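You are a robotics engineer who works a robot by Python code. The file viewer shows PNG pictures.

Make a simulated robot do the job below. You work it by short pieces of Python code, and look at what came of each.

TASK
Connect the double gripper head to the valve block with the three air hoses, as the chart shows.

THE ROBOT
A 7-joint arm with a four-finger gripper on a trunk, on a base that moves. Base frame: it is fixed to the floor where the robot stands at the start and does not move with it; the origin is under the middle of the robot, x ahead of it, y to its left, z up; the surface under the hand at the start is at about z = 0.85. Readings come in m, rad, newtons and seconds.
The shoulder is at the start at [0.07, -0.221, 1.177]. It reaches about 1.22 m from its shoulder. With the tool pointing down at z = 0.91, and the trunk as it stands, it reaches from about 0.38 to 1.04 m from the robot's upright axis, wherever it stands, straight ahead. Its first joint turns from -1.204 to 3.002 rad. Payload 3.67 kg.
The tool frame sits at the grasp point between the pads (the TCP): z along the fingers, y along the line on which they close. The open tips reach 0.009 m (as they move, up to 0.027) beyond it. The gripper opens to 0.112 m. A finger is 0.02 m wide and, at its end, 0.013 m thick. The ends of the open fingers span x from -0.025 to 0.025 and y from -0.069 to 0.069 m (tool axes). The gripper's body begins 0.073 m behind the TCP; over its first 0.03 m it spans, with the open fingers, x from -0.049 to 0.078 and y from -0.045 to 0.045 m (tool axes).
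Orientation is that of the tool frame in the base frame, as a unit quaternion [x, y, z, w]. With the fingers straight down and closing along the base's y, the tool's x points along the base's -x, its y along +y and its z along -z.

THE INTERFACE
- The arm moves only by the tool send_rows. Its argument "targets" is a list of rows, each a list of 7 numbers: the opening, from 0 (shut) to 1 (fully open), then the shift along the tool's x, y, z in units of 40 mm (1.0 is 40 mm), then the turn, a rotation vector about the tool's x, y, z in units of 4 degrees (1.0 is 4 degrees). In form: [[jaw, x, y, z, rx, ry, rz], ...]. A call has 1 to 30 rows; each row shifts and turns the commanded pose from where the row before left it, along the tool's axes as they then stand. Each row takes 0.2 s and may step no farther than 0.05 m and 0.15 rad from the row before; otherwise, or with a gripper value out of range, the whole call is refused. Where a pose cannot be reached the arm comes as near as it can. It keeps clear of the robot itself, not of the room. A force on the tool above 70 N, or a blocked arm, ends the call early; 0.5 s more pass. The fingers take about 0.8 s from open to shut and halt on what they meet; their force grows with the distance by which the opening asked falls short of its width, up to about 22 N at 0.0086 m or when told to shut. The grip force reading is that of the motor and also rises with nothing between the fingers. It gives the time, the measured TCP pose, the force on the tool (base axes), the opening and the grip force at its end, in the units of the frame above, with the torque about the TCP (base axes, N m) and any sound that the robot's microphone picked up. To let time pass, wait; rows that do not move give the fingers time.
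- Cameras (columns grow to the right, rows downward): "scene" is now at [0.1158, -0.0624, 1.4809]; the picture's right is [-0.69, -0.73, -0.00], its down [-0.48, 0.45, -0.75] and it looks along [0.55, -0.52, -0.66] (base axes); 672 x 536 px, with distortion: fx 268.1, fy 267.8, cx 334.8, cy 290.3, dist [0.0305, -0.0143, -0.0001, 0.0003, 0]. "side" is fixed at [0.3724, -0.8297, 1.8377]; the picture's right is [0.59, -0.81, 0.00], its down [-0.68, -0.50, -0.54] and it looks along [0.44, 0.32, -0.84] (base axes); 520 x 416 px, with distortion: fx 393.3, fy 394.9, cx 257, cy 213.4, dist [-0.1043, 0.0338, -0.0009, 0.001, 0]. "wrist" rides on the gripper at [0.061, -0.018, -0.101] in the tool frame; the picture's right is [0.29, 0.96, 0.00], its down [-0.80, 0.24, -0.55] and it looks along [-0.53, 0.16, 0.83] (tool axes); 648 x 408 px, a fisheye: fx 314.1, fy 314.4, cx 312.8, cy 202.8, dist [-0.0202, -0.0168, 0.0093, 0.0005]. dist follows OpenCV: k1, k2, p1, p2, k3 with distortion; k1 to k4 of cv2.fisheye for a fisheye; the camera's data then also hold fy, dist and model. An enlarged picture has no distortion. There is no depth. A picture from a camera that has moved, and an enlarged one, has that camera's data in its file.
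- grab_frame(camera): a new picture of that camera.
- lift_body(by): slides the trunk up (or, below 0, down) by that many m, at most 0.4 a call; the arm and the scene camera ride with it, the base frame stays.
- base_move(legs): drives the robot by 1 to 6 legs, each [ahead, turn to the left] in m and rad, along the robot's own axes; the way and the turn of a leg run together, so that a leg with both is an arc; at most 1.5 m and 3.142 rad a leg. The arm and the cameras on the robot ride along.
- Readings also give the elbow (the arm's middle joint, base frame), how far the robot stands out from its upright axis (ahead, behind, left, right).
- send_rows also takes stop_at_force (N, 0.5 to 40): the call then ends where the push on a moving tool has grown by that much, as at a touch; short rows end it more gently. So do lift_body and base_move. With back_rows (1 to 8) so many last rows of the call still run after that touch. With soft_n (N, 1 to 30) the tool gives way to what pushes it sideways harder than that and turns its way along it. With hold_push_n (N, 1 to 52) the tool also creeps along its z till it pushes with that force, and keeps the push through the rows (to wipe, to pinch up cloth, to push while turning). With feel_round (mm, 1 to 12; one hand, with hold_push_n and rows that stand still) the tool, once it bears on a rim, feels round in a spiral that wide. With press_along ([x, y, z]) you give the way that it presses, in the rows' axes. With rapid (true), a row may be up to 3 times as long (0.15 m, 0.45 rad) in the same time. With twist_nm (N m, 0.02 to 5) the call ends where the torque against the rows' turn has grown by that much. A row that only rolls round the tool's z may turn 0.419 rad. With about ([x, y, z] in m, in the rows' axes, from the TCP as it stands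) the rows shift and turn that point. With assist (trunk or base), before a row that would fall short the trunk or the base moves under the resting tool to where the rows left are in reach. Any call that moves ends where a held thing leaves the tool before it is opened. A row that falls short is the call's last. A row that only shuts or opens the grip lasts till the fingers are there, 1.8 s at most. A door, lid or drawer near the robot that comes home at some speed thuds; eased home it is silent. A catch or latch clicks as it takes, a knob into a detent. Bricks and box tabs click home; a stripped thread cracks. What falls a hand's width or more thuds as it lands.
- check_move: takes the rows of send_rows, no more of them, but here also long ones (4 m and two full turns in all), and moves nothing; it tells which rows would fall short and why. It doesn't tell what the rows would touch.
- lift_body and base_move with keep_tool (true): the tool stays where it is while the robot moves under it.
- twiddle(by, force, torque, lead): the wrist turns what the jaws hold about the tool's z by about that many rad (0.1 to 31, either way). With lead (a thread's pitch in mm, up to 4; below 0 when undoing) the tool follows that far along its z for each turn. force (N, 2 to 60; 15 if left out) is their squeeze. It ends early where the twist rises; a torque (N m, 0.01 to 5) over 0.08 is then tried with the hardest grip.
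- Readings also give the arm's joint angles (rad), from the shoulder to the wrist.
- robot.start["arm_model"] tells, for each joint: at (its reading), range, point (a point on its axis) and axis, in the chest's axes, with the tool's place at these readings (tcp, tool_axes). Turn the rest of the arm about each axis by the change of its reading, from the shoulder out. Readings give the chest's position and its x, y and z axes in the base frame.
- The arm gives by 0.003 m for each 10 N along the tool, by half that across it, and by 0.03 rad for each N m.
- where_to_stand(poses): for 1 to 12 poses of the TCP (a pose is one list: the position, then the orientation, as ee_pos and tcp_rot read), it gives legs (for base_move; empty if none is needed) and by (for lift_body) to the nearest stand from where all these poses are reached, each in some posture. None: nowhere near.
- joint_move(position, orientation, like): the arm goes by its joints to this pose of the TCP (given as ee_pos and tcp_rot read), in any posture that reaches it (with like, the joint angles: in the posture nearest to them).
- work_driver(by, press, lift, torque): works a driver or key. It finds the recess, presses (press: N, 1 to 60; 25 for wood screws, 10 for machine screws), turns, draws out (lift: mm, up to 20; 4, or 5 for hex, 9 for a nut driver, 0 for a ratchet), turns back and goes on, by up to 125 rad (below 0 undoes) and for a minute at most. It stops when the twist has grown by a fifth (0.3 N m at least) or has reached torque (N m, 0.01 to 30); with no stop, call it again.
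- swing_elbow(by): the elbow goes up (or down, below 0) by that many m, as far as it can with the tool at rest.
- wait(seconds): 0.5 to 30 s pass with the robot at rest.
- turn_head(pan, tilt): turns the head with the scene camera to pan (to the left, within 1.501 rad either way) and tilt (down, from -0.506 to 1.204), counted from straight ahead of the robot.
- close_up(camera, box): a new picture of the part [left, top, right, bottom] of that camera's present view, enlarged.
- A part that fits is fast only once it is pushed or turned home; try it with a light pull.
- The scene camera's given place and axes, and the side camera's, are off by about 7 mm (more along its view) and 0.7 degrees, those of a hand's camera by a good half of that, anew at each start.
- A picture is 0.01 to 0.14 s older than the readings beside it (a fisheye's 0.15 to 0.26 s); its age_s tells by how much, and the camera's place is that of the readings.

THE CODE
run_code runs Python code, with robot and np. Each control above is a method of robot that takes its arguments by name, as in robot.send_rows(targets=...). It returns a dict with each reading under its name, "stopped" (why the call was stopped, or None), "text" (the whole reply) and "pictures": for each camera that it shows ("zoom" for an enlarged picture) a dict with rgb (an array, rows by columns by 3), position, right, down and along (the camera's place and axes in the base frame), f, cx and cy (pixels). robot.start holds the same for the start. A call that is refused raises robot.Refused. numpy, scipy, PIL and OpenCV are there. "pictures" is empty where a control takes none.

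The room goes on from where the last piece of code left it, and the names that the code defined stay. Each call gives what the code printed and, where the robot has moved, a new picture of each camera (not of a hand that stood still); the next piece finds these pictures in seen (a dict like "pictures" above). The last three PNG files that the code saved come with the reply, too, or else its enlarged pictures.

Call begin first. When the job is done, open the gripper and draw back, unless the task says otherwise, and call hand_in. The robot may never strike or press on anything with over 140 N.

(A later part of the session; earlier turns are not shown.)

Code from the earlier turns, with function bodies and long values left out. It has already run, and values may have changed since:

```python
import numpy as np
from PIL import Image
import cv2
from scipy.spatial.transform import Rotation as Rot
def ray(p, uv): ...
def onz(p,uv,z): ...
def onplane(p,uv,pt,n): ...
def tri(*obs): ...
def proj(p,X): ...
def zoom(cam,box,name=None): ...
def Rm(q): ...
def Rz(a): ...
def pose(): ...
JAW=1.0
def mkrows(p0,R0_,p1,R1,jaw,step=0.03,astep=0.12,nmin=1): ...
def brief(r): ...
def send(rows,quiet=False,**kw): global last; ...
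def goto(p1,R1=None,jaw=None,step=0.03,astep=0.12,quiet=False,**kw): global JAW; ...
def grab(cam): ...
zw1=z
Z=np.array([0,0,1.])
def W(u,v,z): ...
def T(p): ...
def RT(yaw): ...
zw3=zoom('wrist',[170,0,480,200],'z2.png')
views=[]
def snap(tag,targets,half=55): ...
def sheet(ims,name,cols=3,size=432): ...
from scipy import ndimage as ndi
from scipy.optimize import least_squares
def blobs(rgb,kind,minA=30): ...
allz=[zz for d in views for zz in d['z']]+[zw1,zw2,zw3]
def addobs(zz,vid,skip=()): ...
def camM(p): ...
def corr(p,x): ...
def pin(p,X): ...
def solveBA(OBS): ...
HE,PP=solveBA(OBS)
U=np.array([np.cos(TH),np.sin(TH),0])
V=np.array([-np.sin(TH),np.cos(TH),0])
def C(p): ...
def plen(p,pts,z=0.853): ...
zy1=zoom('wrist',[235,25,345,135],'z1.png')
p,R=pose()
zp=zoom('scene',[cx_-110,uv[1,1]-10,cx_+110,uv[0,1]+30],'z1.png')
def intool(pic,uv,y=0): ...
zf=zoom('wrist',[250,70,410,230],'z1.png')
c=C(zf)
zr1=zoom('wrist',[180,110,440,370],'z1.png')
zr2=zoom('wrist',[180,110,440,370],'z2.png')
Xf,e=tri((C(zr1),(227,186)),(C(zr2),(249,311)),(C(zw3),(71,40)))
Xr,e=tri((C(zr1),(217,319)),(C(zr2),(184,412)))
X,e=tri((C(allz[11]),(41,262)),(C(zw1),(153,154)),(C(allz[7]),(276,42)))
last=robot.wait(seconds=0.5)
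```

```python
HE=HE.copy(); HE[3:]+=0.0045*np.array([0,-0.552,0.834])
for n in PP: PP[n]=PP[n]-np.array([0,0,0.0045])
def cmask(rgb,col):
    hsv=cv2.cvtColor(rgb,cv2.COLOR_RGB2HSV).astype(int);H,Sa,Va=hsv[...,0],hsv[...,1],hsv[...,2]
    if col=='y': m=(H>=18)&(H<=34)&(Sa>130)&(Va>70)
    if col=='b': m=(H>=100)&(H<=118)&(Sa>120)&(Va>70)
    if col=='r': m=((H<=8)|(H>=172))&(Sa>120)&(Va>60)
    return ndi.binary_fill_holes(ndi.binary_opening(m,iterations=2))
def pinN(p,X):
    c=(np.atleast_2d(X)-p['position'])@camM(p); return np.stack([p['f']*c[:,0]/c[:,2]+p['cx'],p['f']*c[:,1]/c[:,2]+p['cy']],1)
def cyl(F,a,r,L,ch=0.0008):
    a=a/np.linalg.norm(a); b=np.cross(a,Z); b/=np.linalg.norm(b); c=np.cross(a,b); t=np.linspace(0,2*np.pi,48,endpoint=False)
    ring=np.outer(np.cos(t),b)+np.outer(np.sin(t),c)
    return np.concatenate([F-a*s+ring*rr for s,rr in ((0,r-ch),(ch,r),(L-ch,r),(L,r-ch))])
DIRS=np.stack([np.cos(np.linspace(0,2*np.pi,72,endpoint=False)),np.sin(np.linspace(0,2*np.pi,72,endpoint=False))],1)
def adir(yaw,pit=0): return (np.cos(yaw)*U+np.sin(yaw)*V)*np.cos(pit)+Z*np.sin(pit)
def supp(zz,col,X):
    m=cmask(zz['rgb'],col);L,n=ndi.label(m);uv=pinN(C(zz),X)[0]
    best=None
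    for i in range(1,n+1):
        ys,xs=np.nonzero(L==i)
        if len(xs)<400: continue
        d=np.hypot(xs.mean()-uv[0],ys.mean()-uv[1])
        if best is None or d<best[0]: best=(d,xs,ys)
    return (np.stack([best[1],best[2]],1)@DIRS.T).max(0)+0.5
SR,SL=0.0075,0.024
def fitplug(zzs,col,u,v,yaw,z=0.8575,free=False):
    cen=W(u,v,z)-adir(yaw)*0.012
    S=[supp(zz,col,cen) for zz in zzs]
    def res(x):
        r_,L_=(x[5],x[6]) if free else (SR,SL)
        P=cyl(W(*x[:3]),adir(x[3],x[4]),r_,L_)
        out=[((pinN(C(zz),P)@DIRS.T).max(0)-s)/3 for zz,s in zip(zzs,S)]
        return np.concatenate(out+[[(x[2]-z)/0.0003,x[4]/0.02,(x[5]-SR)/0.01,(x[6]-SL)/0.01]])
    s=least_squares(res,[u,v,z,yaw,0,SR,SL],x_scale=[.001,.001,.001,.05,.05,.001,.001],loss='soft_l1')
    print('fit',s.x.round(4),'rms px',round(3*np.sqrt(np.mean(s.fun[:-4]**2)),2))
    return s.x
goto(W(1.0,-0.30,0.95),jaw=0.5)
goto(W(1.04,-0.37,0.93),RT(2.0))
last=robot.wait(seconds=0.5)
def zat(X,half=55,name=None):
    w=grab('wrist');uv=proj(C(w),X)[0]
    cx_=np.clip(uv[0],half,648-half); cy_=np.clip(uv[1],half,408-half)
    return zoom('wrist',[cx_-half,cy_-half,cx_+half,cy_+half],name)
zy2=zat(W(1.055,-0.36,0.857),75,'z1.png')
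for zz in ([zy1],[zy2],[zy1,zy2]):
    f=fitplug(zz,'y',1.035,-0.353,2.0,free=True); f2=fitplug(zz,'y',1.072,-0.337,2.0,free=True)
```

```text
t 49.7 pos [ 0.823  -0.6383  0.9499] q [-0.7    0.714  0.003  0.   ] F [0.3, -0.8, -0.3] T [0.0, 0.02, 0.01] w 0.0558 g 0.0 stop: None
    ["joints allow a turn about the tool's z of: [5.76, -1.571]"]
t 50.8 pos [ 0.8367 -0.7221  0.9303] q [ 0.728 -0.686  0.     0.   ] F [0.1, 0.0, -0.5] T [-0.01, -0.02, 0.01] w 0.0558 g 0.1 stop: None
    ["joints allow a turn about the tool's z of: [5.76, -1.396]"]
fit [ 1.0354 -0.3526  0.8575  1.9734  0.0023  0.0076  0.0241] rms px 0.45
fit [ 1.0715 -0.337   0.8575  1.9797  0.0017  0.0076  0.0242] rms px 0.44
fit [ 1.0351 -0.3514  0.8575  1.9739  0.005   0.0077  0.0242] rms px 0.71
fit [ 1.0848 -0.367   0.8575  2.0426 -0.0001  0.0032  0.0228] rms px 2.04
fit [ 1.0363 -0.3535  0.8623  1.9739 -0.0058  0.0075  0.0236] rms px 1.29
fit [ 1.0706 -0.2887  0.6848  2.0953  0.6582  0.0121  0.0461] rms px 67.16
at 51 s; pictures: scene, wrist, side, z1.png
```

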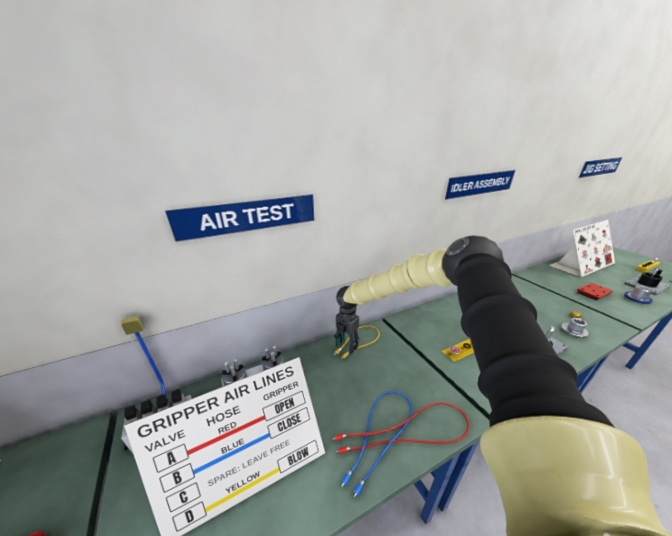

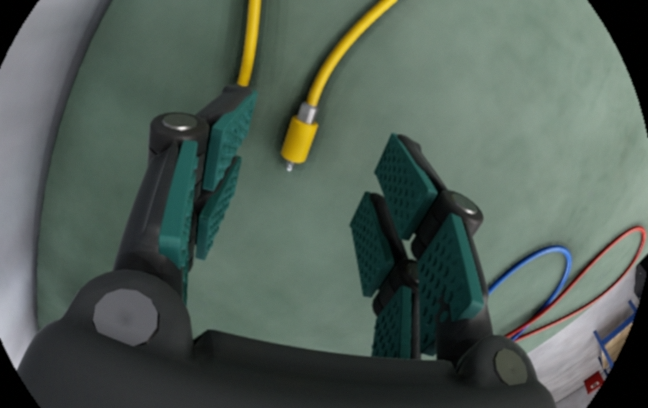

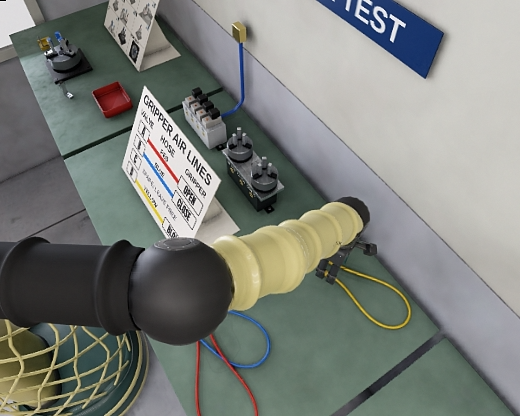

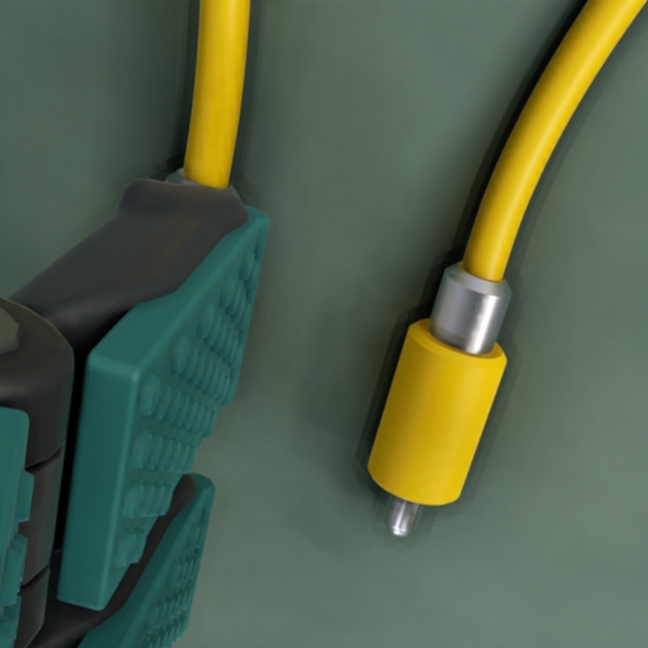

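```python
SR,SL=0.0076,0.0241
def fine(p1,R1,n=3,tol=0.0004,**kw):
    global last
    for i in range(n):
        p0,Rc=pose()
        if np.linalg.norm(p1-p0)<tol and np.linalg.norm(Rot.from_matrix(Rc.T@R1).as_rotvec())<0.004: break
        goto(p1,R1,quiet=True,**kw)
        if last['stopped']: break
    p0,Rc=pose(); print('fine err (u,v,z)',T(p0-p1),'rot',Rot.from_matrix(R1.T@Rc).as_rotvec(),'F',last['contact_force'])
def grasp_pose(f,out=0.033,z=0.8785):
    P=W(f[0],f[1],z)-adir(f[3])*out; return P,RT(f[3])
f=np.array([1.0351,-0.3514,0.8575,1.974])
P,Rg=grasp_pose(f)
goto(P+Z*0.025,Rg,jaw=0.25); fine(P+Z*0.025,Rg)
zz=zat(W(*f[:3]),70,'z1.png')
goto(P,Rg,step=0.005,stop_at_force=4); fine(P,Rg,n=1,stop_at_force=4)
zz=zat(W(*f[:3])-adir(f[3])*0.02,80,'z2.png')
```

```text
t 52.9 pos [ 0.8394 -0.734   0.9026] q [ 0.722 -0.692 -0.003 -0.001] F [-0.2, -0.1, 0.3] T [-0.02, -0.01, 0.02] w 0.0281 g 0.0 stop: None
    ["joints allow a turn about the tool's z of: [5.76, -1.222]"]
fine err (u,v,z) [-0.0009  0.0003 -0.0003] rot [0.0014 0.0014 0.0031] F [0.3, 0.4, -0.7]
t 56.0 pos [ 0.8406 -0.7334  0.8782] q [ 0.721 -0.693  0.     0.   ] F [-0.5, 0.0, -0.6] T [0.02, -0.04, 0.04] w 0.0281 g 0.1 stop: None
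    ["joints allow a turn about the tool's z of: [5.76, -1.222]"]
fine err (u,v,z) [ 0.0014 -0.0003  0.0006] rot [0.0028 0.     0.0059] F [-0.1, -0.2, -0.1]
at 57 s; pictures: scene, wrist, side, z1.png, z2.png
```

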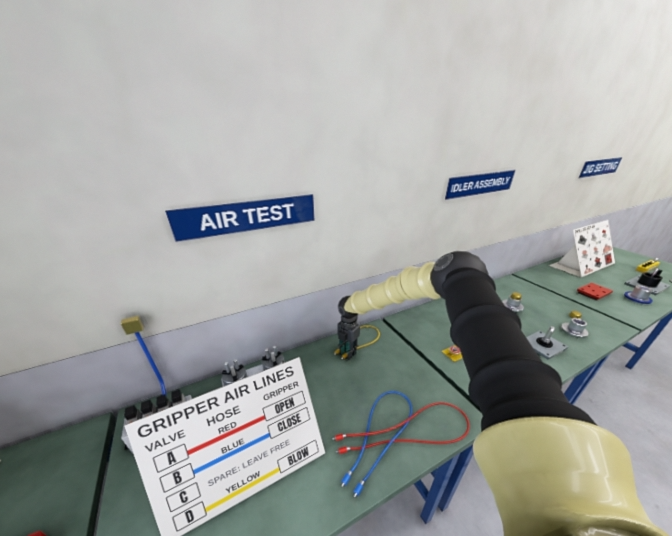

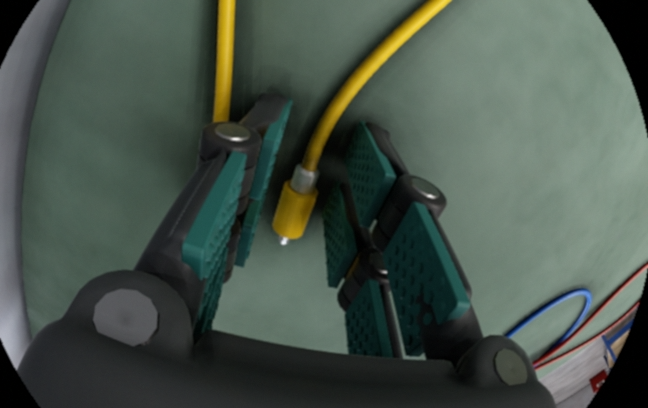

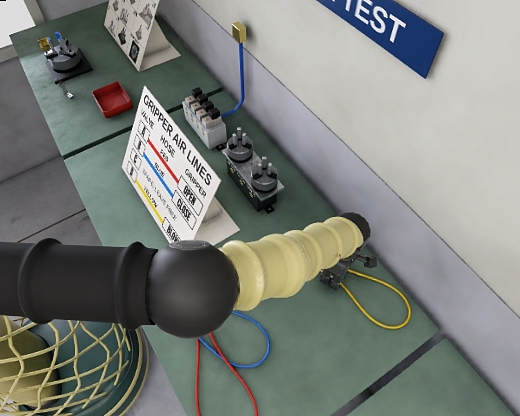

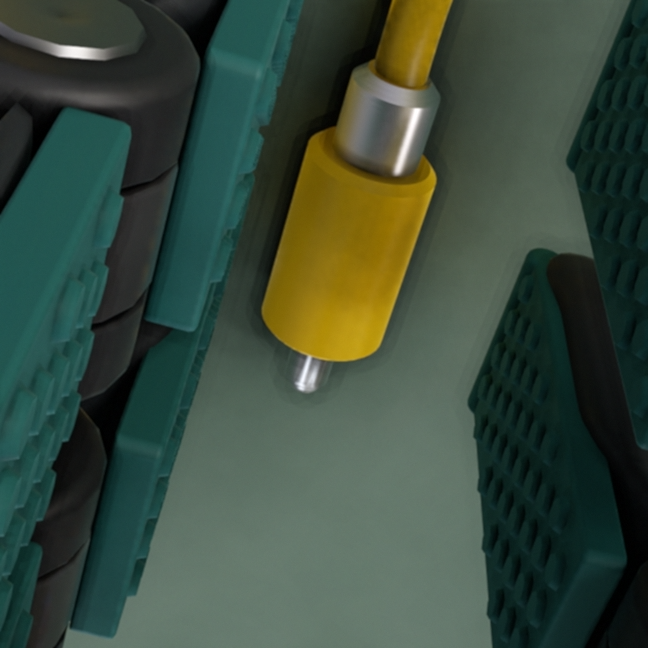

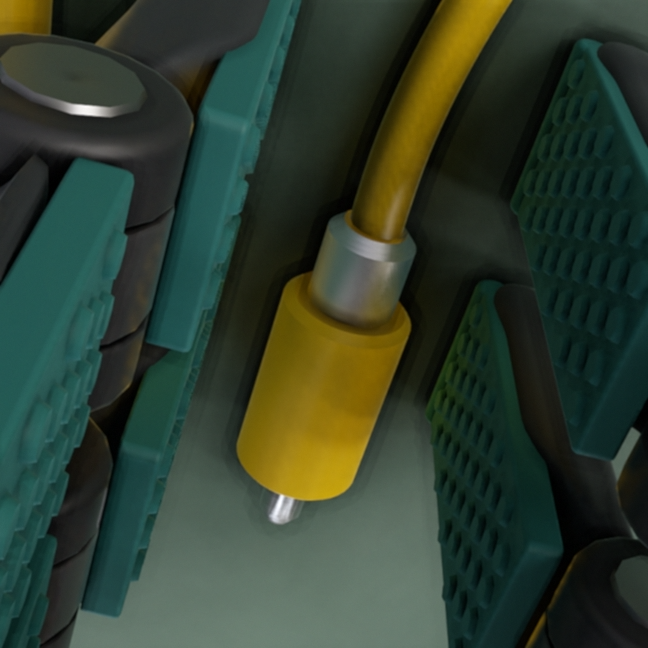

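```python
def jaw(j,n=3):
    global JAW; JAW=j; return send([[j,0,0,0,0,0,0]]*n)
ff=fitplug([zz],'y',*f[:2],f[3]); p,R=pose(); print('before, in tool',R.T@(W(*ff[:3])-p))
jaw(0.17,2); jaw(0.0,4)
zg=zoom('wrist',[235,150,355,270],'z1.png')
goto(pose()[0]+Z*0.035,step=0.01)
last=robot.wait(seconds=0.5); brief(last)
zg2=zoom('wrist',[235,150,355,270],'z2.png')
```

```text
fit [ 1.0339 -0.3512  0.8577  1.9662  0.016   0.0076  0.0241] rms px 2.31
before, in tool [-0.0344  0.0024  0.0214]
t 57.3 pos [ 0.8393 -0.7333  0.8786] q [ 0.717 -0.697  0.001 -0.003] F [0.0, 0.1, 0.3] T [-0.01, 0.02, 0.0] w 0.019 g 0.0 stop: None
    ['mean force: [-0.13, -0.13, -0.35]', "joints allow a turn about the tool's z of: [5.76, -1.222]"]
t 58.5 pos [ 0.8394 -0.7348  0.8787] q [ 0.718 -0.696 -0.001 -0.002] F [0.1, -0.5, 0.2] T [0.02, 0.0, -0.04] w 0.015 g 21.8 stop: None
    ['mean force: [-0.02, 0.0, 0.55]', "joints allow a turn about the tool's z of: [5.76, -1.222]"]
t 59.8 pos [ 0.8389 -0.7349  0.9133] q [ 0.718 -0.696  0.    -0.002] F [0.8, 0.2, -0.6] T [-0.05, -0.02, -0.01] w 0.015 g 21.8 stop: None
    ["joints allow a turn about the tool's z of: [5.76, -1.222]"]
t 60.3 pos [ 0.8387 -0.7345  0.9126] q [ 0.718 -0.696  0.    -0.002] F [0.6, -0.4, -0.2] T [0.02, -0.02, -0.01] w 0.015 g 21.6 stop: None
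    ['mean force: [-0.2, -0.13, -0.04]']
at 60 s; pictures: scene, wrist, side, z1.png, z2.png
```

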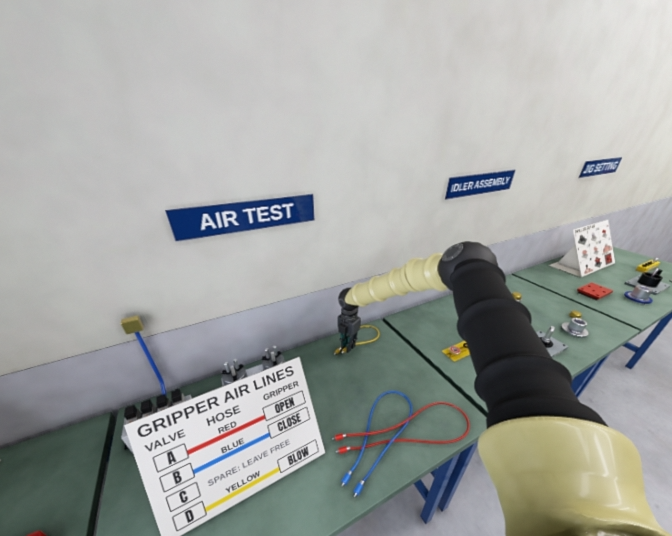

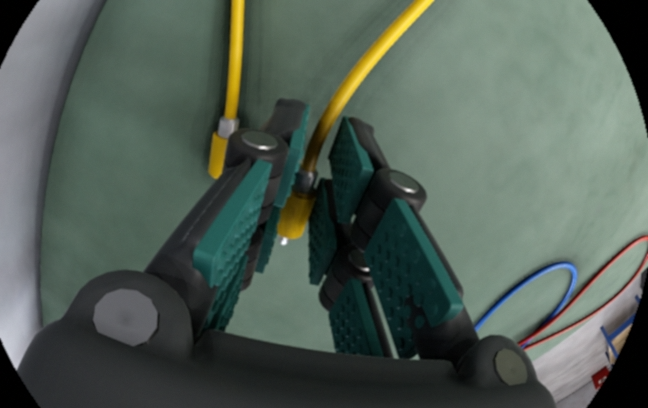

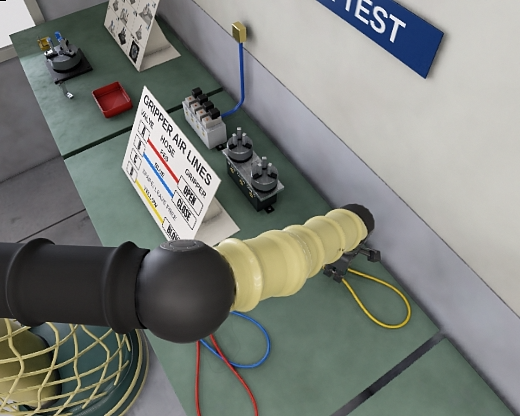

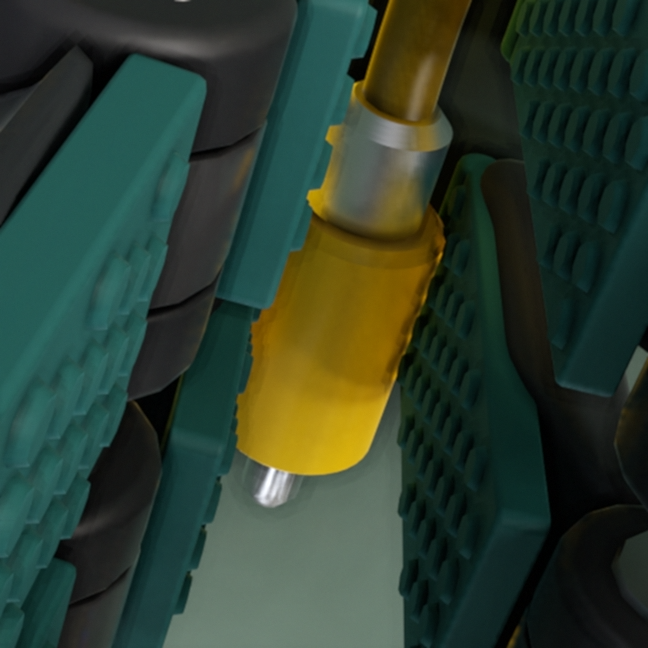

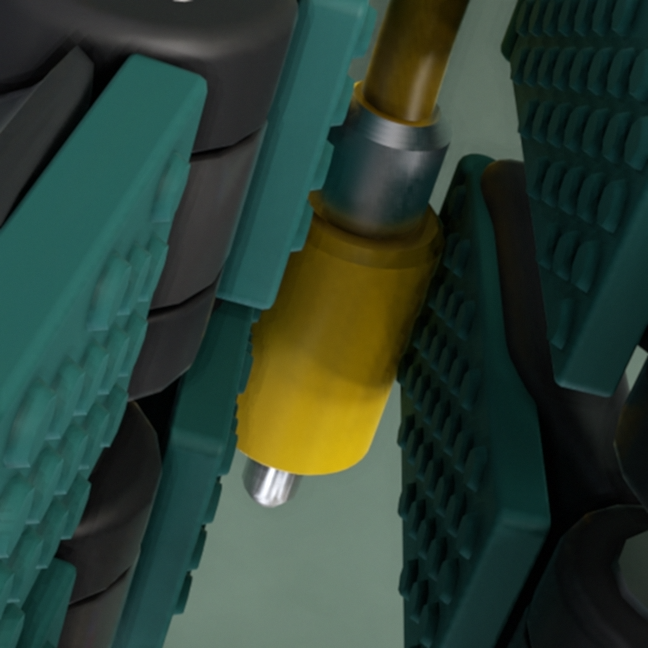

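```python
cp=np.mean([d['R'].T@(d['w']['position']-d['p']) for d in views],0); cM=Rot.from_matrix([d['R'].T@camM(d['w']) for d in views]).mean().as_matrix()
print(cp,cM)
def TC(zz):
    q=dict(zz); q['position']=cp; q['right'],q['down'],q['along']=cM.T; return C(q)
print('nipple centre',onz(TC(zg2),(270,480),0.0212), 'width',np.linalg.norm(onz(TC(zg2),(244,473),0.0212)-onz(TC(zg2),(297,488),0.0212)))
print('collar back',onz(TC(zg2),(398,105),0.0212))
print('nipple on table',T(onz(C(zy2),(402,520),0.8575)),T(onz(C(zy1),(435,520),0.8575)))
def boxpts(lo,hi,n=5):
    g=np.stack(np.meshgrid(*[np.linspace(a,b,n) for a,b in zip(lo,hi)]),-1).reshape(-1,3); return g
def handpts(w=0.015):
    h=w/2
    return {'cam':boxpts((0.05,-0.04,-0.13),(0.087,0.002,-0.095)),'body':boxpts((-0.028,-0.047,-0.15),(0.028,0.047,-0.073)),'box':boxpts((-0.049,-0.018,-0.125),(-0.028,0.018,-0.078)),
      'fing':boxpts((-0.025,-h-0.013,-0.01),(0.025,h+0.013,0.027)),'knuck':boxpts((-0.027,-max(h+0.02,0.04),-0.073),(0.027,max(h+0.02,0.04),-0.01)),'fl':boxpts((-0.03,-0.03,-0.19),(0.03,0.03,-0.15))}
def sdbox(P,lo,hi):
    c=(np.array(lo)+hi)/2;h=(np.array(hi)-lo)/2;q=np.abs(P-c)-h
    return np.linalg.norm(np.maximum(q,0),axis=1)+np.minimum(q.max(1),0)
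from scipy.spatial import cKDTree
cpts=[]
for v in np.arange(-0.117,0.308,0.004):
    ut=0.880+(v+0.116)*(-0.0155/0.422)
    for s in np.linspace(0,1,80): cpts.append((ut-0.153*s,v,1.116-0.266*s))
for vr,uf in ((-0.027,0.903),(0.224,0.895)):
    for s in np.linspace(0,1,50):
        for t in np.linspace(0,1,12): cpts.append(((uf-0.058*s)*(1-t)+t*(uf-0.174+0.116*s),vr,0.852+0.2*s))
ctree=cKDTree(np.array(cpts))
BOX={'head':((0.992,-0.11,0.85),(1.07,0.11,0.944)),'chuckR':((0.995,-0.105,0.94),(1.07,-0.028,0.998)),'chuckL':((0.995,0.028,0.94),(1.07,0.105,0.998)),'jawR':((1.010,-0.071,0.99),(1.05,-0.059,1.036)),'jawL':((1.010,0.061,0.99),(1.05,0.073,1.036)),
     'valve':((0.993,0.211,0.85),(1.065,0.392,0.935)),'pilot':((0.998,0.225,0.93),(1.06,0.378,0.96)),'coil':((1.022,0.225,0.95),(1.06,0.378,0.992))}
TM=np.stack([U,V,Z])
def clear(p,R,elbow=None,w=0.015):
    out=[]
    for n,pts in handpts(w).items():
        P=(p+pts@R.T)@TM.T
        out.append((ctree.query(P)[0].min(),n,'chart'))
        for b,(lo,hi) in BOX.items(): out.append((sdbox(P,lo,hi).min(),n,b))
    wc=p-R[:,2]*0.2215
    out.append((ctree.query(T(wc))[0]-0.048,'ball','chart'))
    if elbow is not None:
        e=np.array(elbow);L=np.linalg.norm(e-wc);s=np.linspace(0.02,L,40);P=wc+np.outer(s,(e-wc)/L)
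        out.append(((ctree.query(P@TM.T)[0]-np.interp(s,[0,0.07,0.2,0.5],[0.045,0.055,0.062,0.075])).min(),'forearm','chart'))
    out.sort(); return [(round(float(a)*1000),b,c) for a,b,c in out[:4]]
for u,v,z,yaw in [(0.945,0,0.96,1.57),(0.945,0.2,0.93,1.57),(0.945,0.22,0.925,0.8),(0.945,0.24,0.925,0.4),(0.945,0.241,0.921,0),(0.96,0.241,0.921,0),(0.942,0.0,0.921,0),(0.942,-0.055,0.921,0),(0.957,0.0556,0.921,0),(0.957,-0.055,0.921,0)]:
    print((u,v,z,yaw),clear(W(u,v,z),RT(yaw)))
```

```text
[ 0.061  -0.0187 -0.1006] [[ 0.288  -0.7971 -0.5308]
 [ 0.9576  0.2396  0.1598]
 [-0.0002 -0.5543  0.8323]]
nipple centre [-0.041   0.0008  0.0212] width 0.005186933833776913
collar back [0.0002 0.0008 0.0212]
nipple on table [ 1.0321 -0.3452  0.8575] [ 1.0329 -0.3465  0.8575]
(0.945, 0, 0.96, 1.57) [(10, 'knuck', 'chuckL'), (10, 'knuck', 'chuckR'), (22, 'body', 'chart'), (26, 'fing', 'head')]
(0.945, 0.2, 0.93, 1.57) [(9, 'knuck', 'valve'), (13, 'knuck', 'pilot'), (27, 'fing', 'valve'), (30, 'cam', 'chuckL')]
(0.945, 0.22, 0.925, 0.8) [(0, 'knuck', 'valve'), (15, 'knuck', 'pilot'), (16, 'fing', 'valve'), (21, 'fing', 'pilot')]
(0.945, 0.24, 0.925, 0.4) [(8, 'knuck', 'valve'), (17, 'knuck', 'pilot'), (17, 'fing', 'valve'), (22, 'fing', 'pilot')]
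(0.945, 0.241, 0.921, 0) [(11, 'cam', 'chart'), (21, 'knuck', 'valve'), (23, 'fing', 'valve'), (26, 'knuck', 'pilot')]
(0.96, 0.241, 0.921, 0) [(6, 'knuck', 'valve'), (8, 'fing', 'valve'), (11, 'knuck', 'pilot'), (13, 'fing', 'pilot')]
(0.942, 0.0, 0.921, 0) [(3, 'cam', 'chart'), (11, 'box', 'chuckL'), (11, 'box', 'chuckR'), (23, 'knuck', 'head')]
(0.942, -0.055, 0.921, 0) [(4, 'box', 'chuckR'), (12, 'cam', 'chart'), (19, 'box', 'jawR'), (21, 'ball', 'chart')]
(0.957, 0.0556, 0.921, 0) [(1, 'box', 'chuckL'), (4, 'box', 'jawL'), (8, 'knuck', 'head'), (10, 'body', 'chuckL')]
(0.957, -0.055, 0.921, 0) [(1, 'box', 'chuckR'), (4, 'box', 'jawR'), (8, 'knuck', 'head'), (10, 'body', 'chuckR')]
at 60 s; pictures: none, as the robot has not moved
```

```python
def cl(w=0.015):
    p,R=pose(); print('at',T(p),'clear',clear(p,R,last['elbow'],w),'elbow',T(last['elbow']))
goto(W(0.99,-0.31,0.96),RT(1.9),step=0.015); 
goto(W(0.935,-0.2,0.96),RT(np.pi/2),step=0.015); cl()
p0,Rc=pose()
print(robot.check_move(targets=mkrows(p0,Rc,W(0.935,0.16,0.96),RT(np.pi/2),0,step=0.05)+mkrows(W(0.935,0.16,0.96),RT(np.pi/2),W(0.945,0.16,0.925),RT(0),0,step=0.05,astep=0.15)+mkrows(W(0.945,0.16,0.925),RT(0),W(0.96,0.37,0.92),RT(0),0,step=0.05))['text'])
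goto(W(0.935,-0.05,0.96),RT(np.pi/2),step=0.015,stop_at_force=6); cl()
```

```text
t 62.1 pos [ 0.8129 -0.6454  0.9615] q [-0.693  0.721  0.002  0.   ] F [-0.8, -0.7, -0.1] T [0.01, 0.01, 0.02] w 0.015 g 21.8 stop: None
    ["joints allow a turn about the tool's z of: [5.76, -1.571]"]
t 64.4 pos [ 0.7983 -0.5237  0.9596] q [-0.566  0.824 -0.002 -0.003] F [-0.4, 0.6, 0.1] T [0.0, -0.03, 0.0] w 0.0151 g 21.8 stop: None
    ["joints allow a turn about the tool's z of: [5.411, -2.269]"]
at [ 0.9335 -0.2005  0.9596] clear [(55, 'body', 'chart'), (57, 'box', 'chart'), (57, 'fl', 'chart'), (69, 'ball', 'chart')] elbow [ 0.6731 -0.3973  1.5342]
every row is in reach
t 70.9 pos [ 0.856  -0.3845  0.961 ] q [-0.565  0.825 -0.001  0.002] F [0.4, 0.4, 0.9] T [-0.02, -0.01, 0.03] w 0.0148 g 21.8 stop: None
    ["joints allow a turn about the tool's z of: [5.061, -2.443]"]
at [ 0.9371 -0.0499  0.961 ] clear [(12, 'body', 'chart'), (18, 'knuck', 'chuckR'), (26, 'body', 'jawR'), (28, 'knuck', 'chart')] elbow [ 0.7206 -0.2966  1.537 ]
at 71 s; pictures: scene, wrist, side
```

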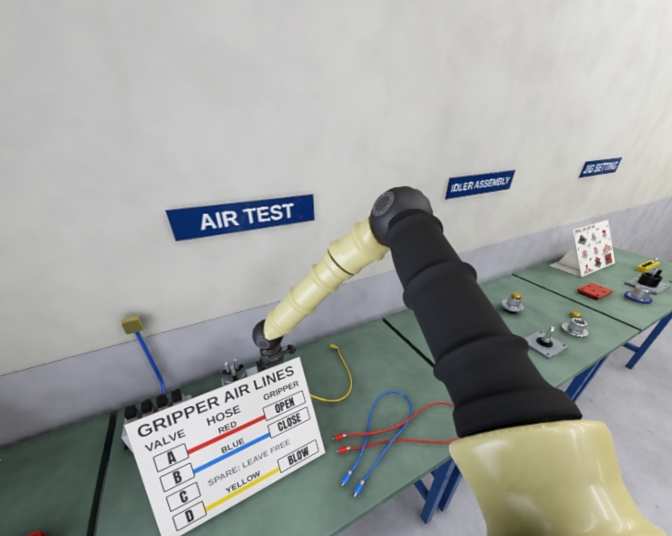

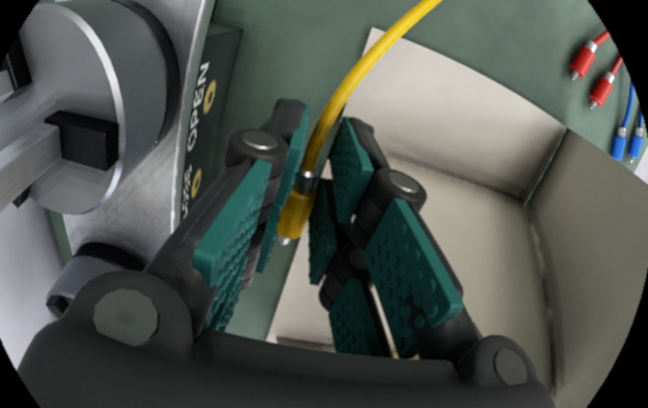

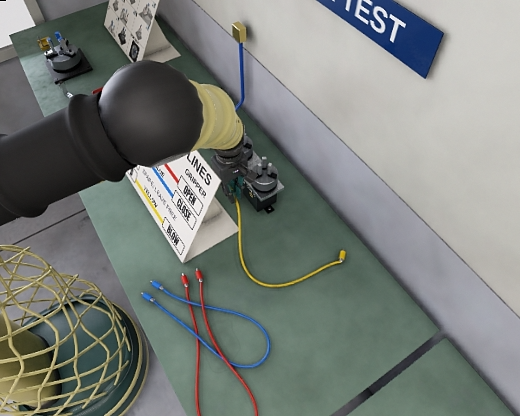

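```python
zoom('side',[290,225,370,300],'z1.png')
goto(W(0.94,0.15,0.955),RT(np.pi/2),step=0.015,stop_at_force=6); cl()
if not last['stopped']:
    goto(W(0.94,0.16,0.925),RT(np.pi/2),step=0.015,stop_at_force=6); cl()
if not last['stopped']:
    goto(W(0.944,0.16,0.9215),RT(0),step=0.015,astep=0.08,stop_at_force=6); cl()
print(last['joint angles'])
```

```text
t 79.5 pos [ 0.9307 -0.2004  0.956 ] q [-0.565  0.825  0.002  0.001] F [0.3, 0.2, 0.3] T [0.03, 0.03, -0.02] w 0.0148 g 20.9 stop: None
    ["joints allow a turn about the tool's z of: [3.665, -2.618]"]
at [0.9403 0.1488 0.956 ] clear [(22, 'knuck', 'chuckL'), (24, 'body', 'chart'), (27, 'knuck', 'head'), (33, 'cam', 'jawL')] elbow [ 0.7592 -0.1497  1.5117]
t 81.3 pos [ 0.9346 -0.1883  0.9245] q [-0.565  0.825  0.002  0.001] F [0.1, -0.6, -1.2] T [0.02, 0.03, 0.01] w 0.0148 g 22.0 stop: None
    ["joints allow a turn about the tool's z of: [4.189, -2.618]"]
at [0.9396 0.1615 0.9245] clear [(26, 'cam', 'chuckL'), (26, 'knuck', 'valve'), (27, 'knuck', 'head'), (28, 'ball', 'chart')] elbow [ 0.7643 -0.134   1.4867]
t 86.0 pos [ 0.9366 -0.1905  0.9218] q [ 0.182  0.983 -0.003 -0.002] F [-0.4, 0.8, -0.2] T [0.01, 0.0, 0.05] w 0.0154 g 22.0 stop: None
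    ["joints allow a turn about the tool's z of: [2.618, -4.189]"]
at [0.9423 0.1601 0.9218] clear [(18, 'cam', 'chart'), (25, 'knuck', 'head'), (26, 'body', 'chuckL'), (26, 'knuck', 'valve')] elbow [ 0.7435 -0.0476  1.5289]
[1.937, -0.143, 0.442, 1.494, -0.702, -0.588, 0.897]
at 86 s; pictures: scene, wrist, side, z1.png
```

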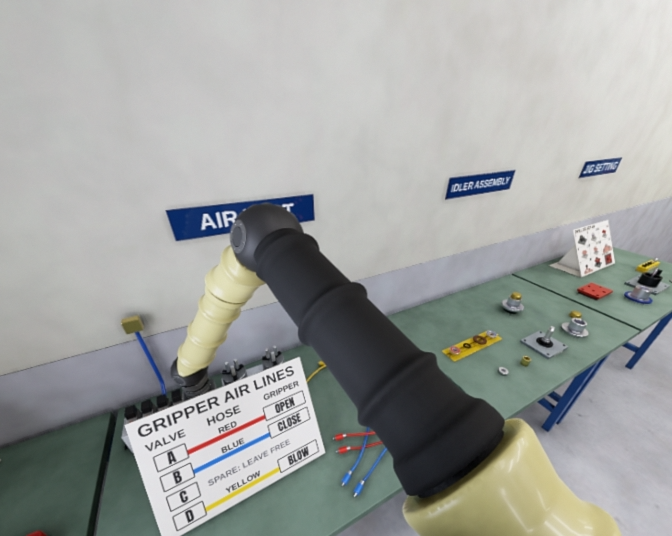

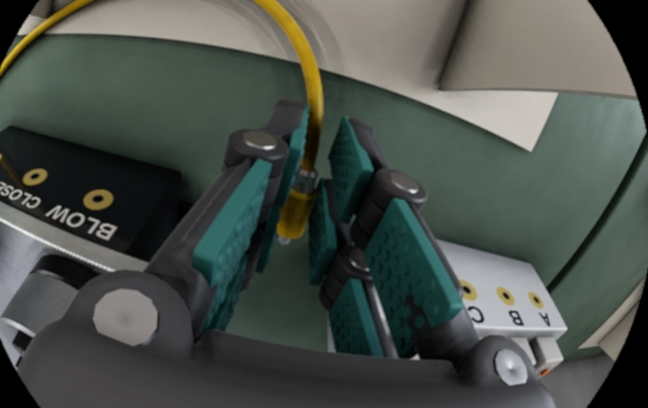

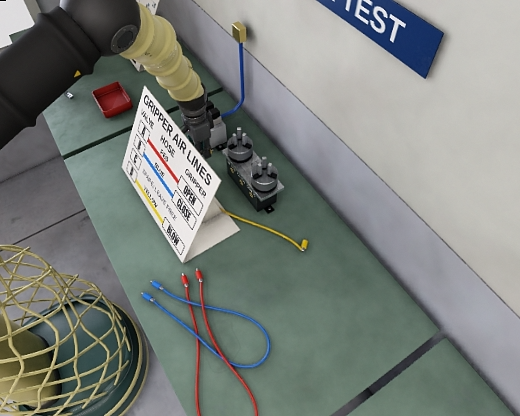

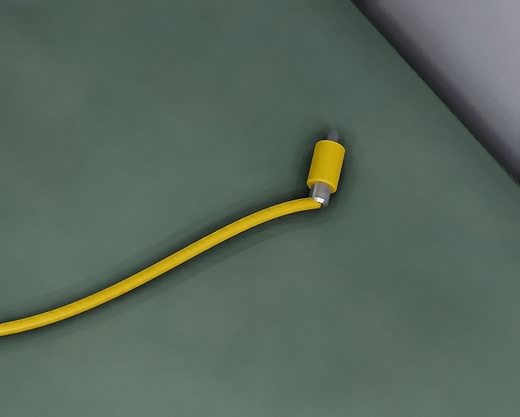

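```python
NIP=np.array([-0.041,0.0008,0.0212])
def portpose(n,gap,nip=None,R=None):
    nip=NIP if nip is None else nip; R=RT(0) if R is None else R
    return PP[n]-U*(gap+0.0027)-R@nip, R
P,Rp=portpose('D',0.007)
goto(P,Rp,step=0.01,stop_at_force=5); cl()
fine(P,Rp,n=2,stop_at_force=5)
last=robot.wait(seconds=0.5)
def lookport(n,name='z1.png',box=(230,195,340,305)):
    zz=zoom('wrist',box); c=C(zz); im=zz['rgb'].copy()
    uv=pin(c,PP[n]); cv2.drawMarker(im,(int(round(uv[0])),int(round(uv[1]))),(255,0,0),cv2.MARKER_CROSS,14,1)
    uv2=pin(TC(zz),NIP); cv2.drawMarker(im,(int(round(uv2[0])),int(round(uv2[1]))),(0,0,255),cv2.MARKER_CROSS,14,1)
    Image.fromarray(im).save(name); print('pred port px',uv,'nip px',uv2); return zz
zD=lookport('D')
zoom('side',[175,95,245,165],'z2.png')
```

```text
t 89.8 pos [ 0.9671 -0.1159  0.9212] q [ 0.182  0.983 -0.001  0.001] F [-0.1, -0.1, -0.2] T [0.04, -0.03, 0.0] w 0.0154 g 21.9 stop: None
    ["joints allow a turn about the tool's z of: [2.269, -4.189]"]
at [0.9438 0.2407 0.9212] clear [(9, 'cam', 'chart'), (22, 'knuck', 'valve'), (24, 'fing', 'valve'), (27, 'knuck', 'pilot')] elbow [0.738  0.0008 1.508 ]
fine err (u,v,z) [-0.0012  0.0006  0.0001] rot [0.     0.     0.0054] F [0.2, 0.4, -0.1]
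pred port px [328.1762 314.6927] nip px [328.3318 252.4283]
at 92 s; pictures: scene, wrist, side, z1.png, z2.png
```

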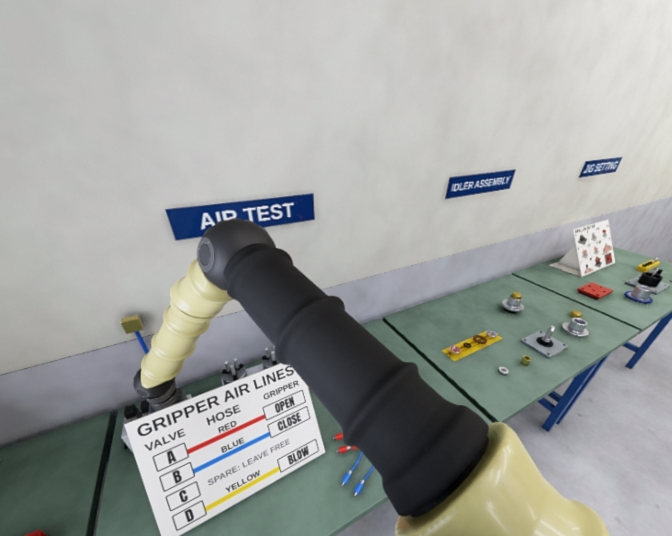

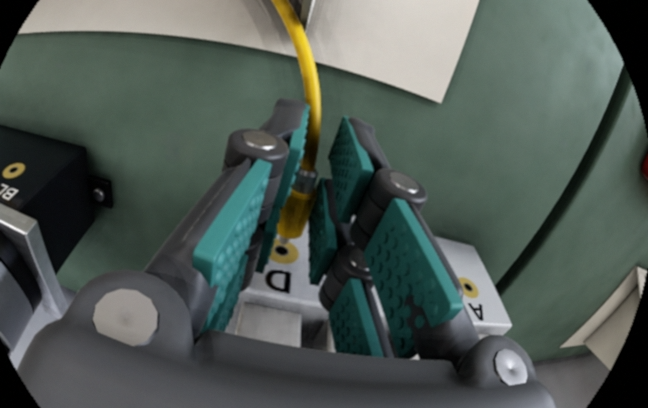

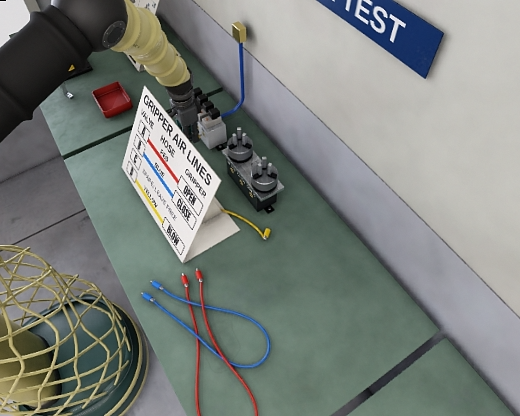

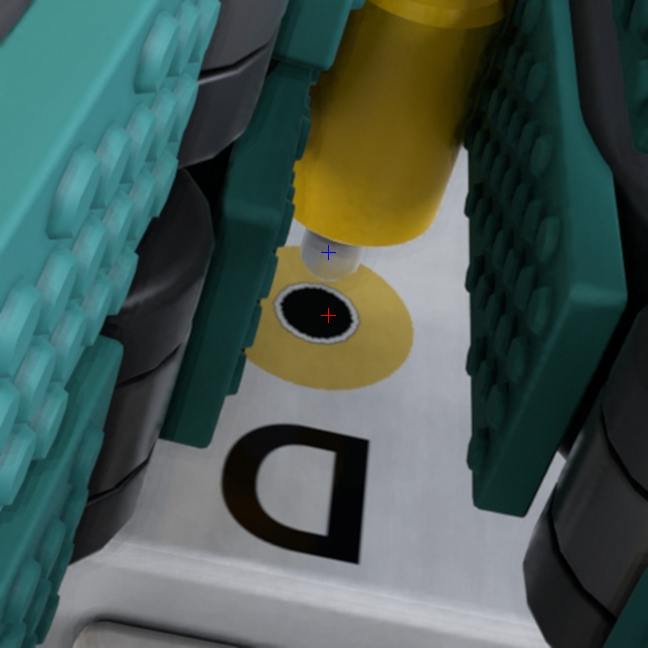

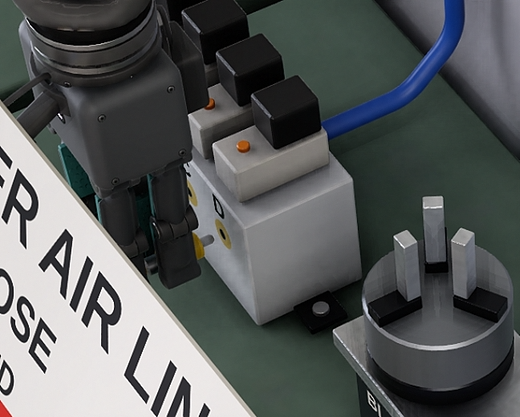

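```python
def holepx(zz,n):
    c=C(zz);uv=pin(c,PP[n]);g=zz['rgb'].astype(int).sum(2)
    y0,x0=int(uv[1])-60,int(uv[0])-70
    sub=zz['rgb'][y0:y0+120,x0:x0+140].astype(int)
    m=ndi.binary_opening(sub.max(2)<45,iterations=2);L,k=ndi.label(m);best=None
    for i in range(1,k+1):
        ys,xs=np.nonzero(L==i);d=np.hypot(xs.mean()-70,ys.mean()-60)
        if len(xs)>600 and (best is None or d<best[0]): best=(d,xs.mean()+x0,ys.mean()+y0,len(xs))
    print('hole',np.round(best,1)); return best[1:3]
def offset(zz,n,uv=None):
    uv=holepx(zz,n) if uv is None else uv
    c=C(zz);X=onplane(c,uv,PP[n],U)
    Rt=camM(zz)@cM.T; pt=zz['position']-Rt@cp
    d=T(X-(pt+Rt@NIP)); print('port - nipple centre (u,v,z)',d); return d
NIP=onz(TC(zD),(331,250),0.0212); print(NIP)
d=offset(zD,'D')
def rel(du,dv,dz,**kw): 
    return goto(pose()[0]+W(du,dv,dz),**kw)
rel(0.004,d[1],d[2],step=0.002,stop_at_force=4)
last=robot.wait(seconds=0.5)
zD=lookport('D'); d=offset(zD,'D')
```

```text
[-0.0407  0.001   0.0212]
hole [  12.   316.1  312.5 2603. ]
port - nipple centre (u,v,z) [ 0.0093  0.0008 -0.0019]
t 92.5 pos [ 0.9704 -0.1176  0.9214] q [0.186 0.982 0.    0.   ] F [-0.5, 0.3, -1.0] T [0.02, -0.03, 0.02] w 0.0154 g 21.5 stop: None
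    ["joints allow a turn about the tool's z of: [2.269, -4.189]"]
pred port px [324.452  296.4342] nip px [331. 250.]
hole [   7.4  317.8  292.  2380. ]
port - nipple centre (u,v,z) [ 0.0054  0.0001 -0.0004]
at 93 s; pictures: scene, wrist, side, z1.png
```

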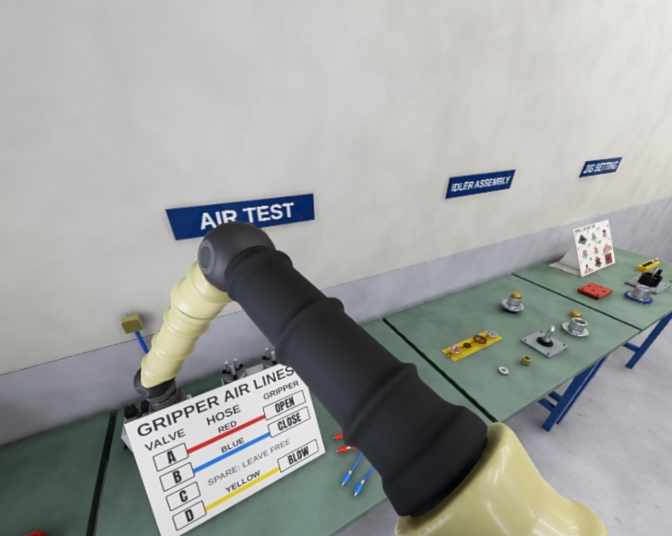

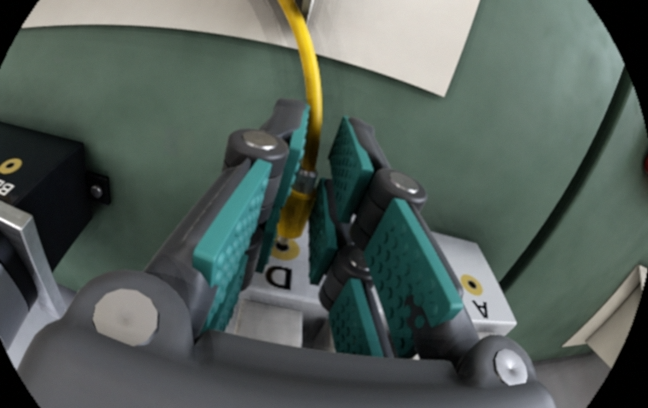

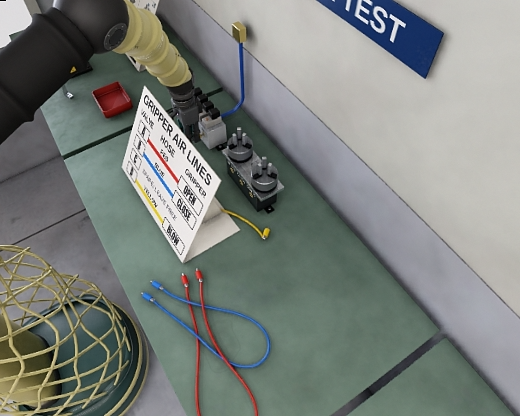

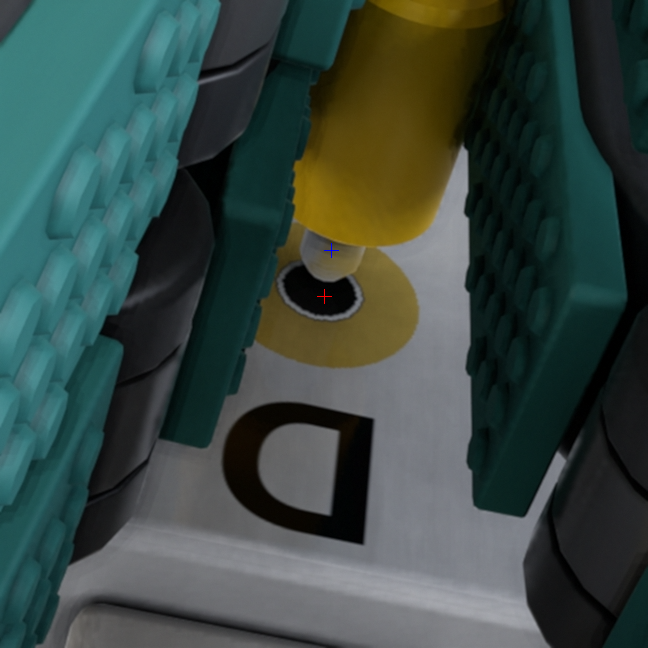

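```python
print(T(pose()[0]))
def push(du,F,step=0.001,dv=0,dz=0):
    global last
    p0,Rc=pose(); send(mkrows(p0,Rc,p0+W(du,dv,dz),Rc,JAW,step),stop_at_force=F)
    last=robot.wait(seconds=0.5); p1,R1=pose()
    mf=[l for l in last['text'].split('\n') if 'mean' in l or 'sound' in l or 'heard' in l]
    print('TCP',T(p1),'moved',T(p1-p0),'F(uvz)',T(last.get('mean force',last['contact_force'])).round(2),'nipple tip depth',round(float((p1+R1@NIP-PP['D'])@U+0.0027),4),mf)
push(0.014,6,dz=-0.0003)
zD=lookport('D'); zoom('side',[175,95,245,165],'z2.png')
```

```text
[0.9476 0.2404 0.9216]
t 95.5 pos [ 0.9747 -0.1199  0.9196] q [0.186 0.982 0.    0.   ] F [-1.5, 1.1, -0.9] T [0.0, 0.04, 0.01] w 0.0154 g 21.7 stop: stopped in row 9: the force on the tool changed by as much as was asked; the commanded pose now lies on the row's line, as far along as the tool got
    ["joints allow a turn about the tool's z of: [2.443, -4.189]", "stopped in row 9: the force on the tool changed by as much as was asked; the commanded pose now lies on the row's line, as far along as the tool got"]
TCP [0.9523 0.2397 0.9196] moved [ 0.0047 -0.0006 -0.002 ] F(uvz) [-1.    0.41 -0.05] nipple tip depth 0.0025 ['mean force: [-0.79, 0.74, -0.05]']
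pred port px [350.0352 255.543 ] nip px [331. 250.]
at 96 s; pictures: scene, wrist, side, z1.png, z2.png
```

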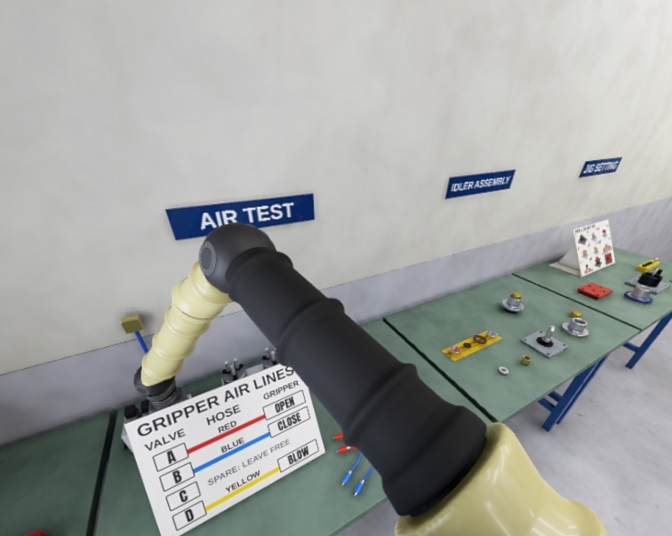

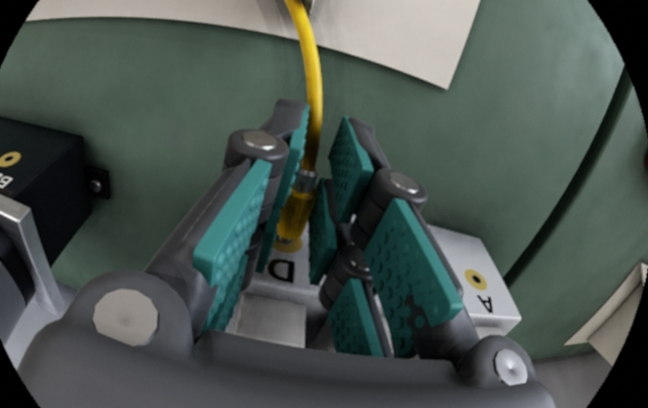

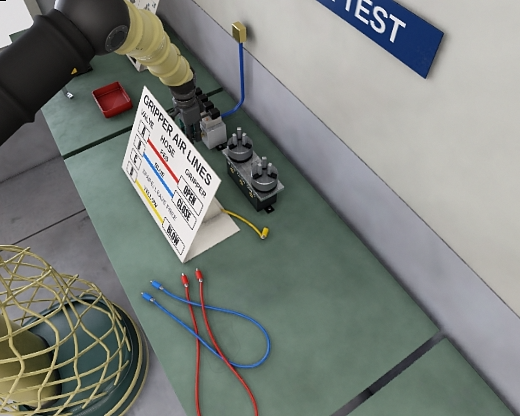

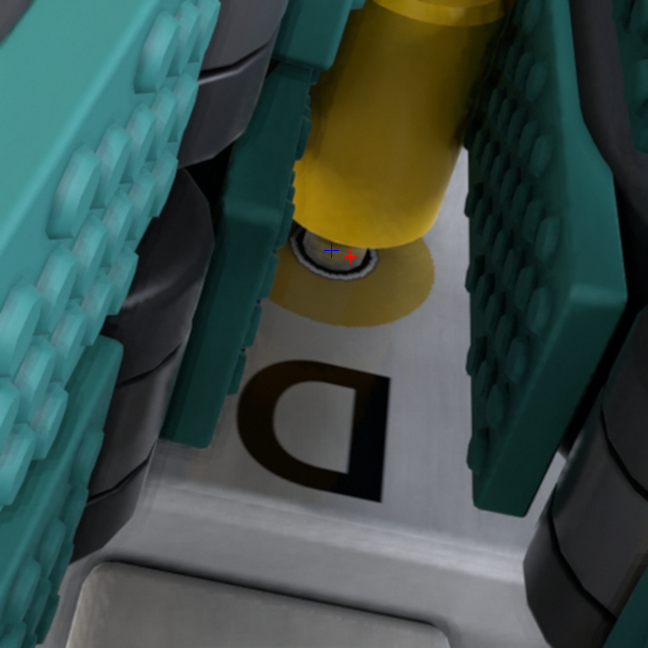

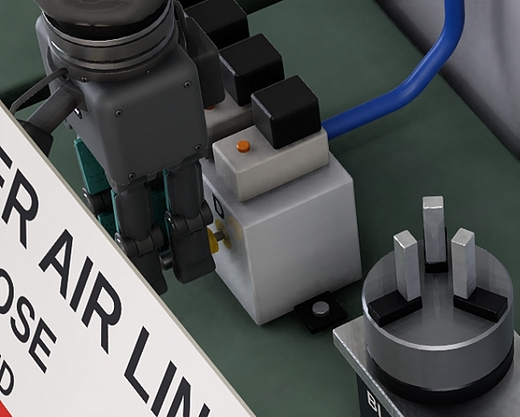

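```python
def stepin(n,du,dv=0,dz=0):
    global last
    p0,Rc=pose(); d=Rc.T@W(du,dv,dz)/0.04
    last=robot.send_rows(targets=[[JAW,*map(float,d),0,0,0]]+[[JAW,0,0,0,0,0,0]]*3)
    p1,R1=pose(); F=T(last.get('mean force',last['contact_force']))
    ex=[l for l in last['text'].split('\n') if not l.startswith(('time_s','ee_pos','tcp_rot','contact_force','ft_torque','gripper_width','grasp_force','joint angles','elbow','trunk travel','robot x','stands out','chest','head pan','mean force','joints allow'))]
    print('TCP',T(p1),'tip',(T(p1+R1@NIP-PP[n])+[0.0027,0,0]).round(4),'F',F.round(1),'M',T(last['ft_torque']).round(2),'w',last['gripper_width'],ex)
    return F,ex
print(last.keys())
for i in range(4):
    F,ex=stepin('D',0.001,0,0.0005 if i==0 else 0)
    if abs(F[0])>14 or ex: break
zD=lookport('D')
```

```text
dict_keys(['stopped', 'text', 'time_s', 'ee_pos', 'tcp_rot', 'contact_force', 'mean force', 'ft_torque', 'gripper_width', 'grasp_force', 'joint angles', 'elbow', 'trunk travel left (down, up)', 'robot x, y, heading', 'stands out', 'chest position', 'chest axes', 'head pan, tilt', 'pictures'])
TCP [0.9523 0.2397 0.9198] tip [ 0.0024 -0.0006 -0.0017] F [-2.8  1.1 -1.3] M [0.05 0.1  0.04] w 0.0154 []
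TCP [0.9525 0.2398 0.9199] tip [ 0.0026 -0.0006 -0.0016] F [-6.4  0.2 -1. ] M [0.   0.22 0.06] w 0.0154 []
TCP [0.9543 0.2406 0.9218] tip [0.0043 0.0002 0.0003] F [-7.   0.  -1.4] M [-0.02  0.24  0.04] w 0.0154 []
TCP [0.9546 0.2406 0.9217] tip [0.0046 0.0003 0.0002] F [-8.3  0.3  0.3] M [0.06 0.13 0.04] w 0.0154 []
pred port px [327.5443 240.0017] nip px [331. 250.]
at 100 s; pictures: scene, wrist, side, z1.png
```

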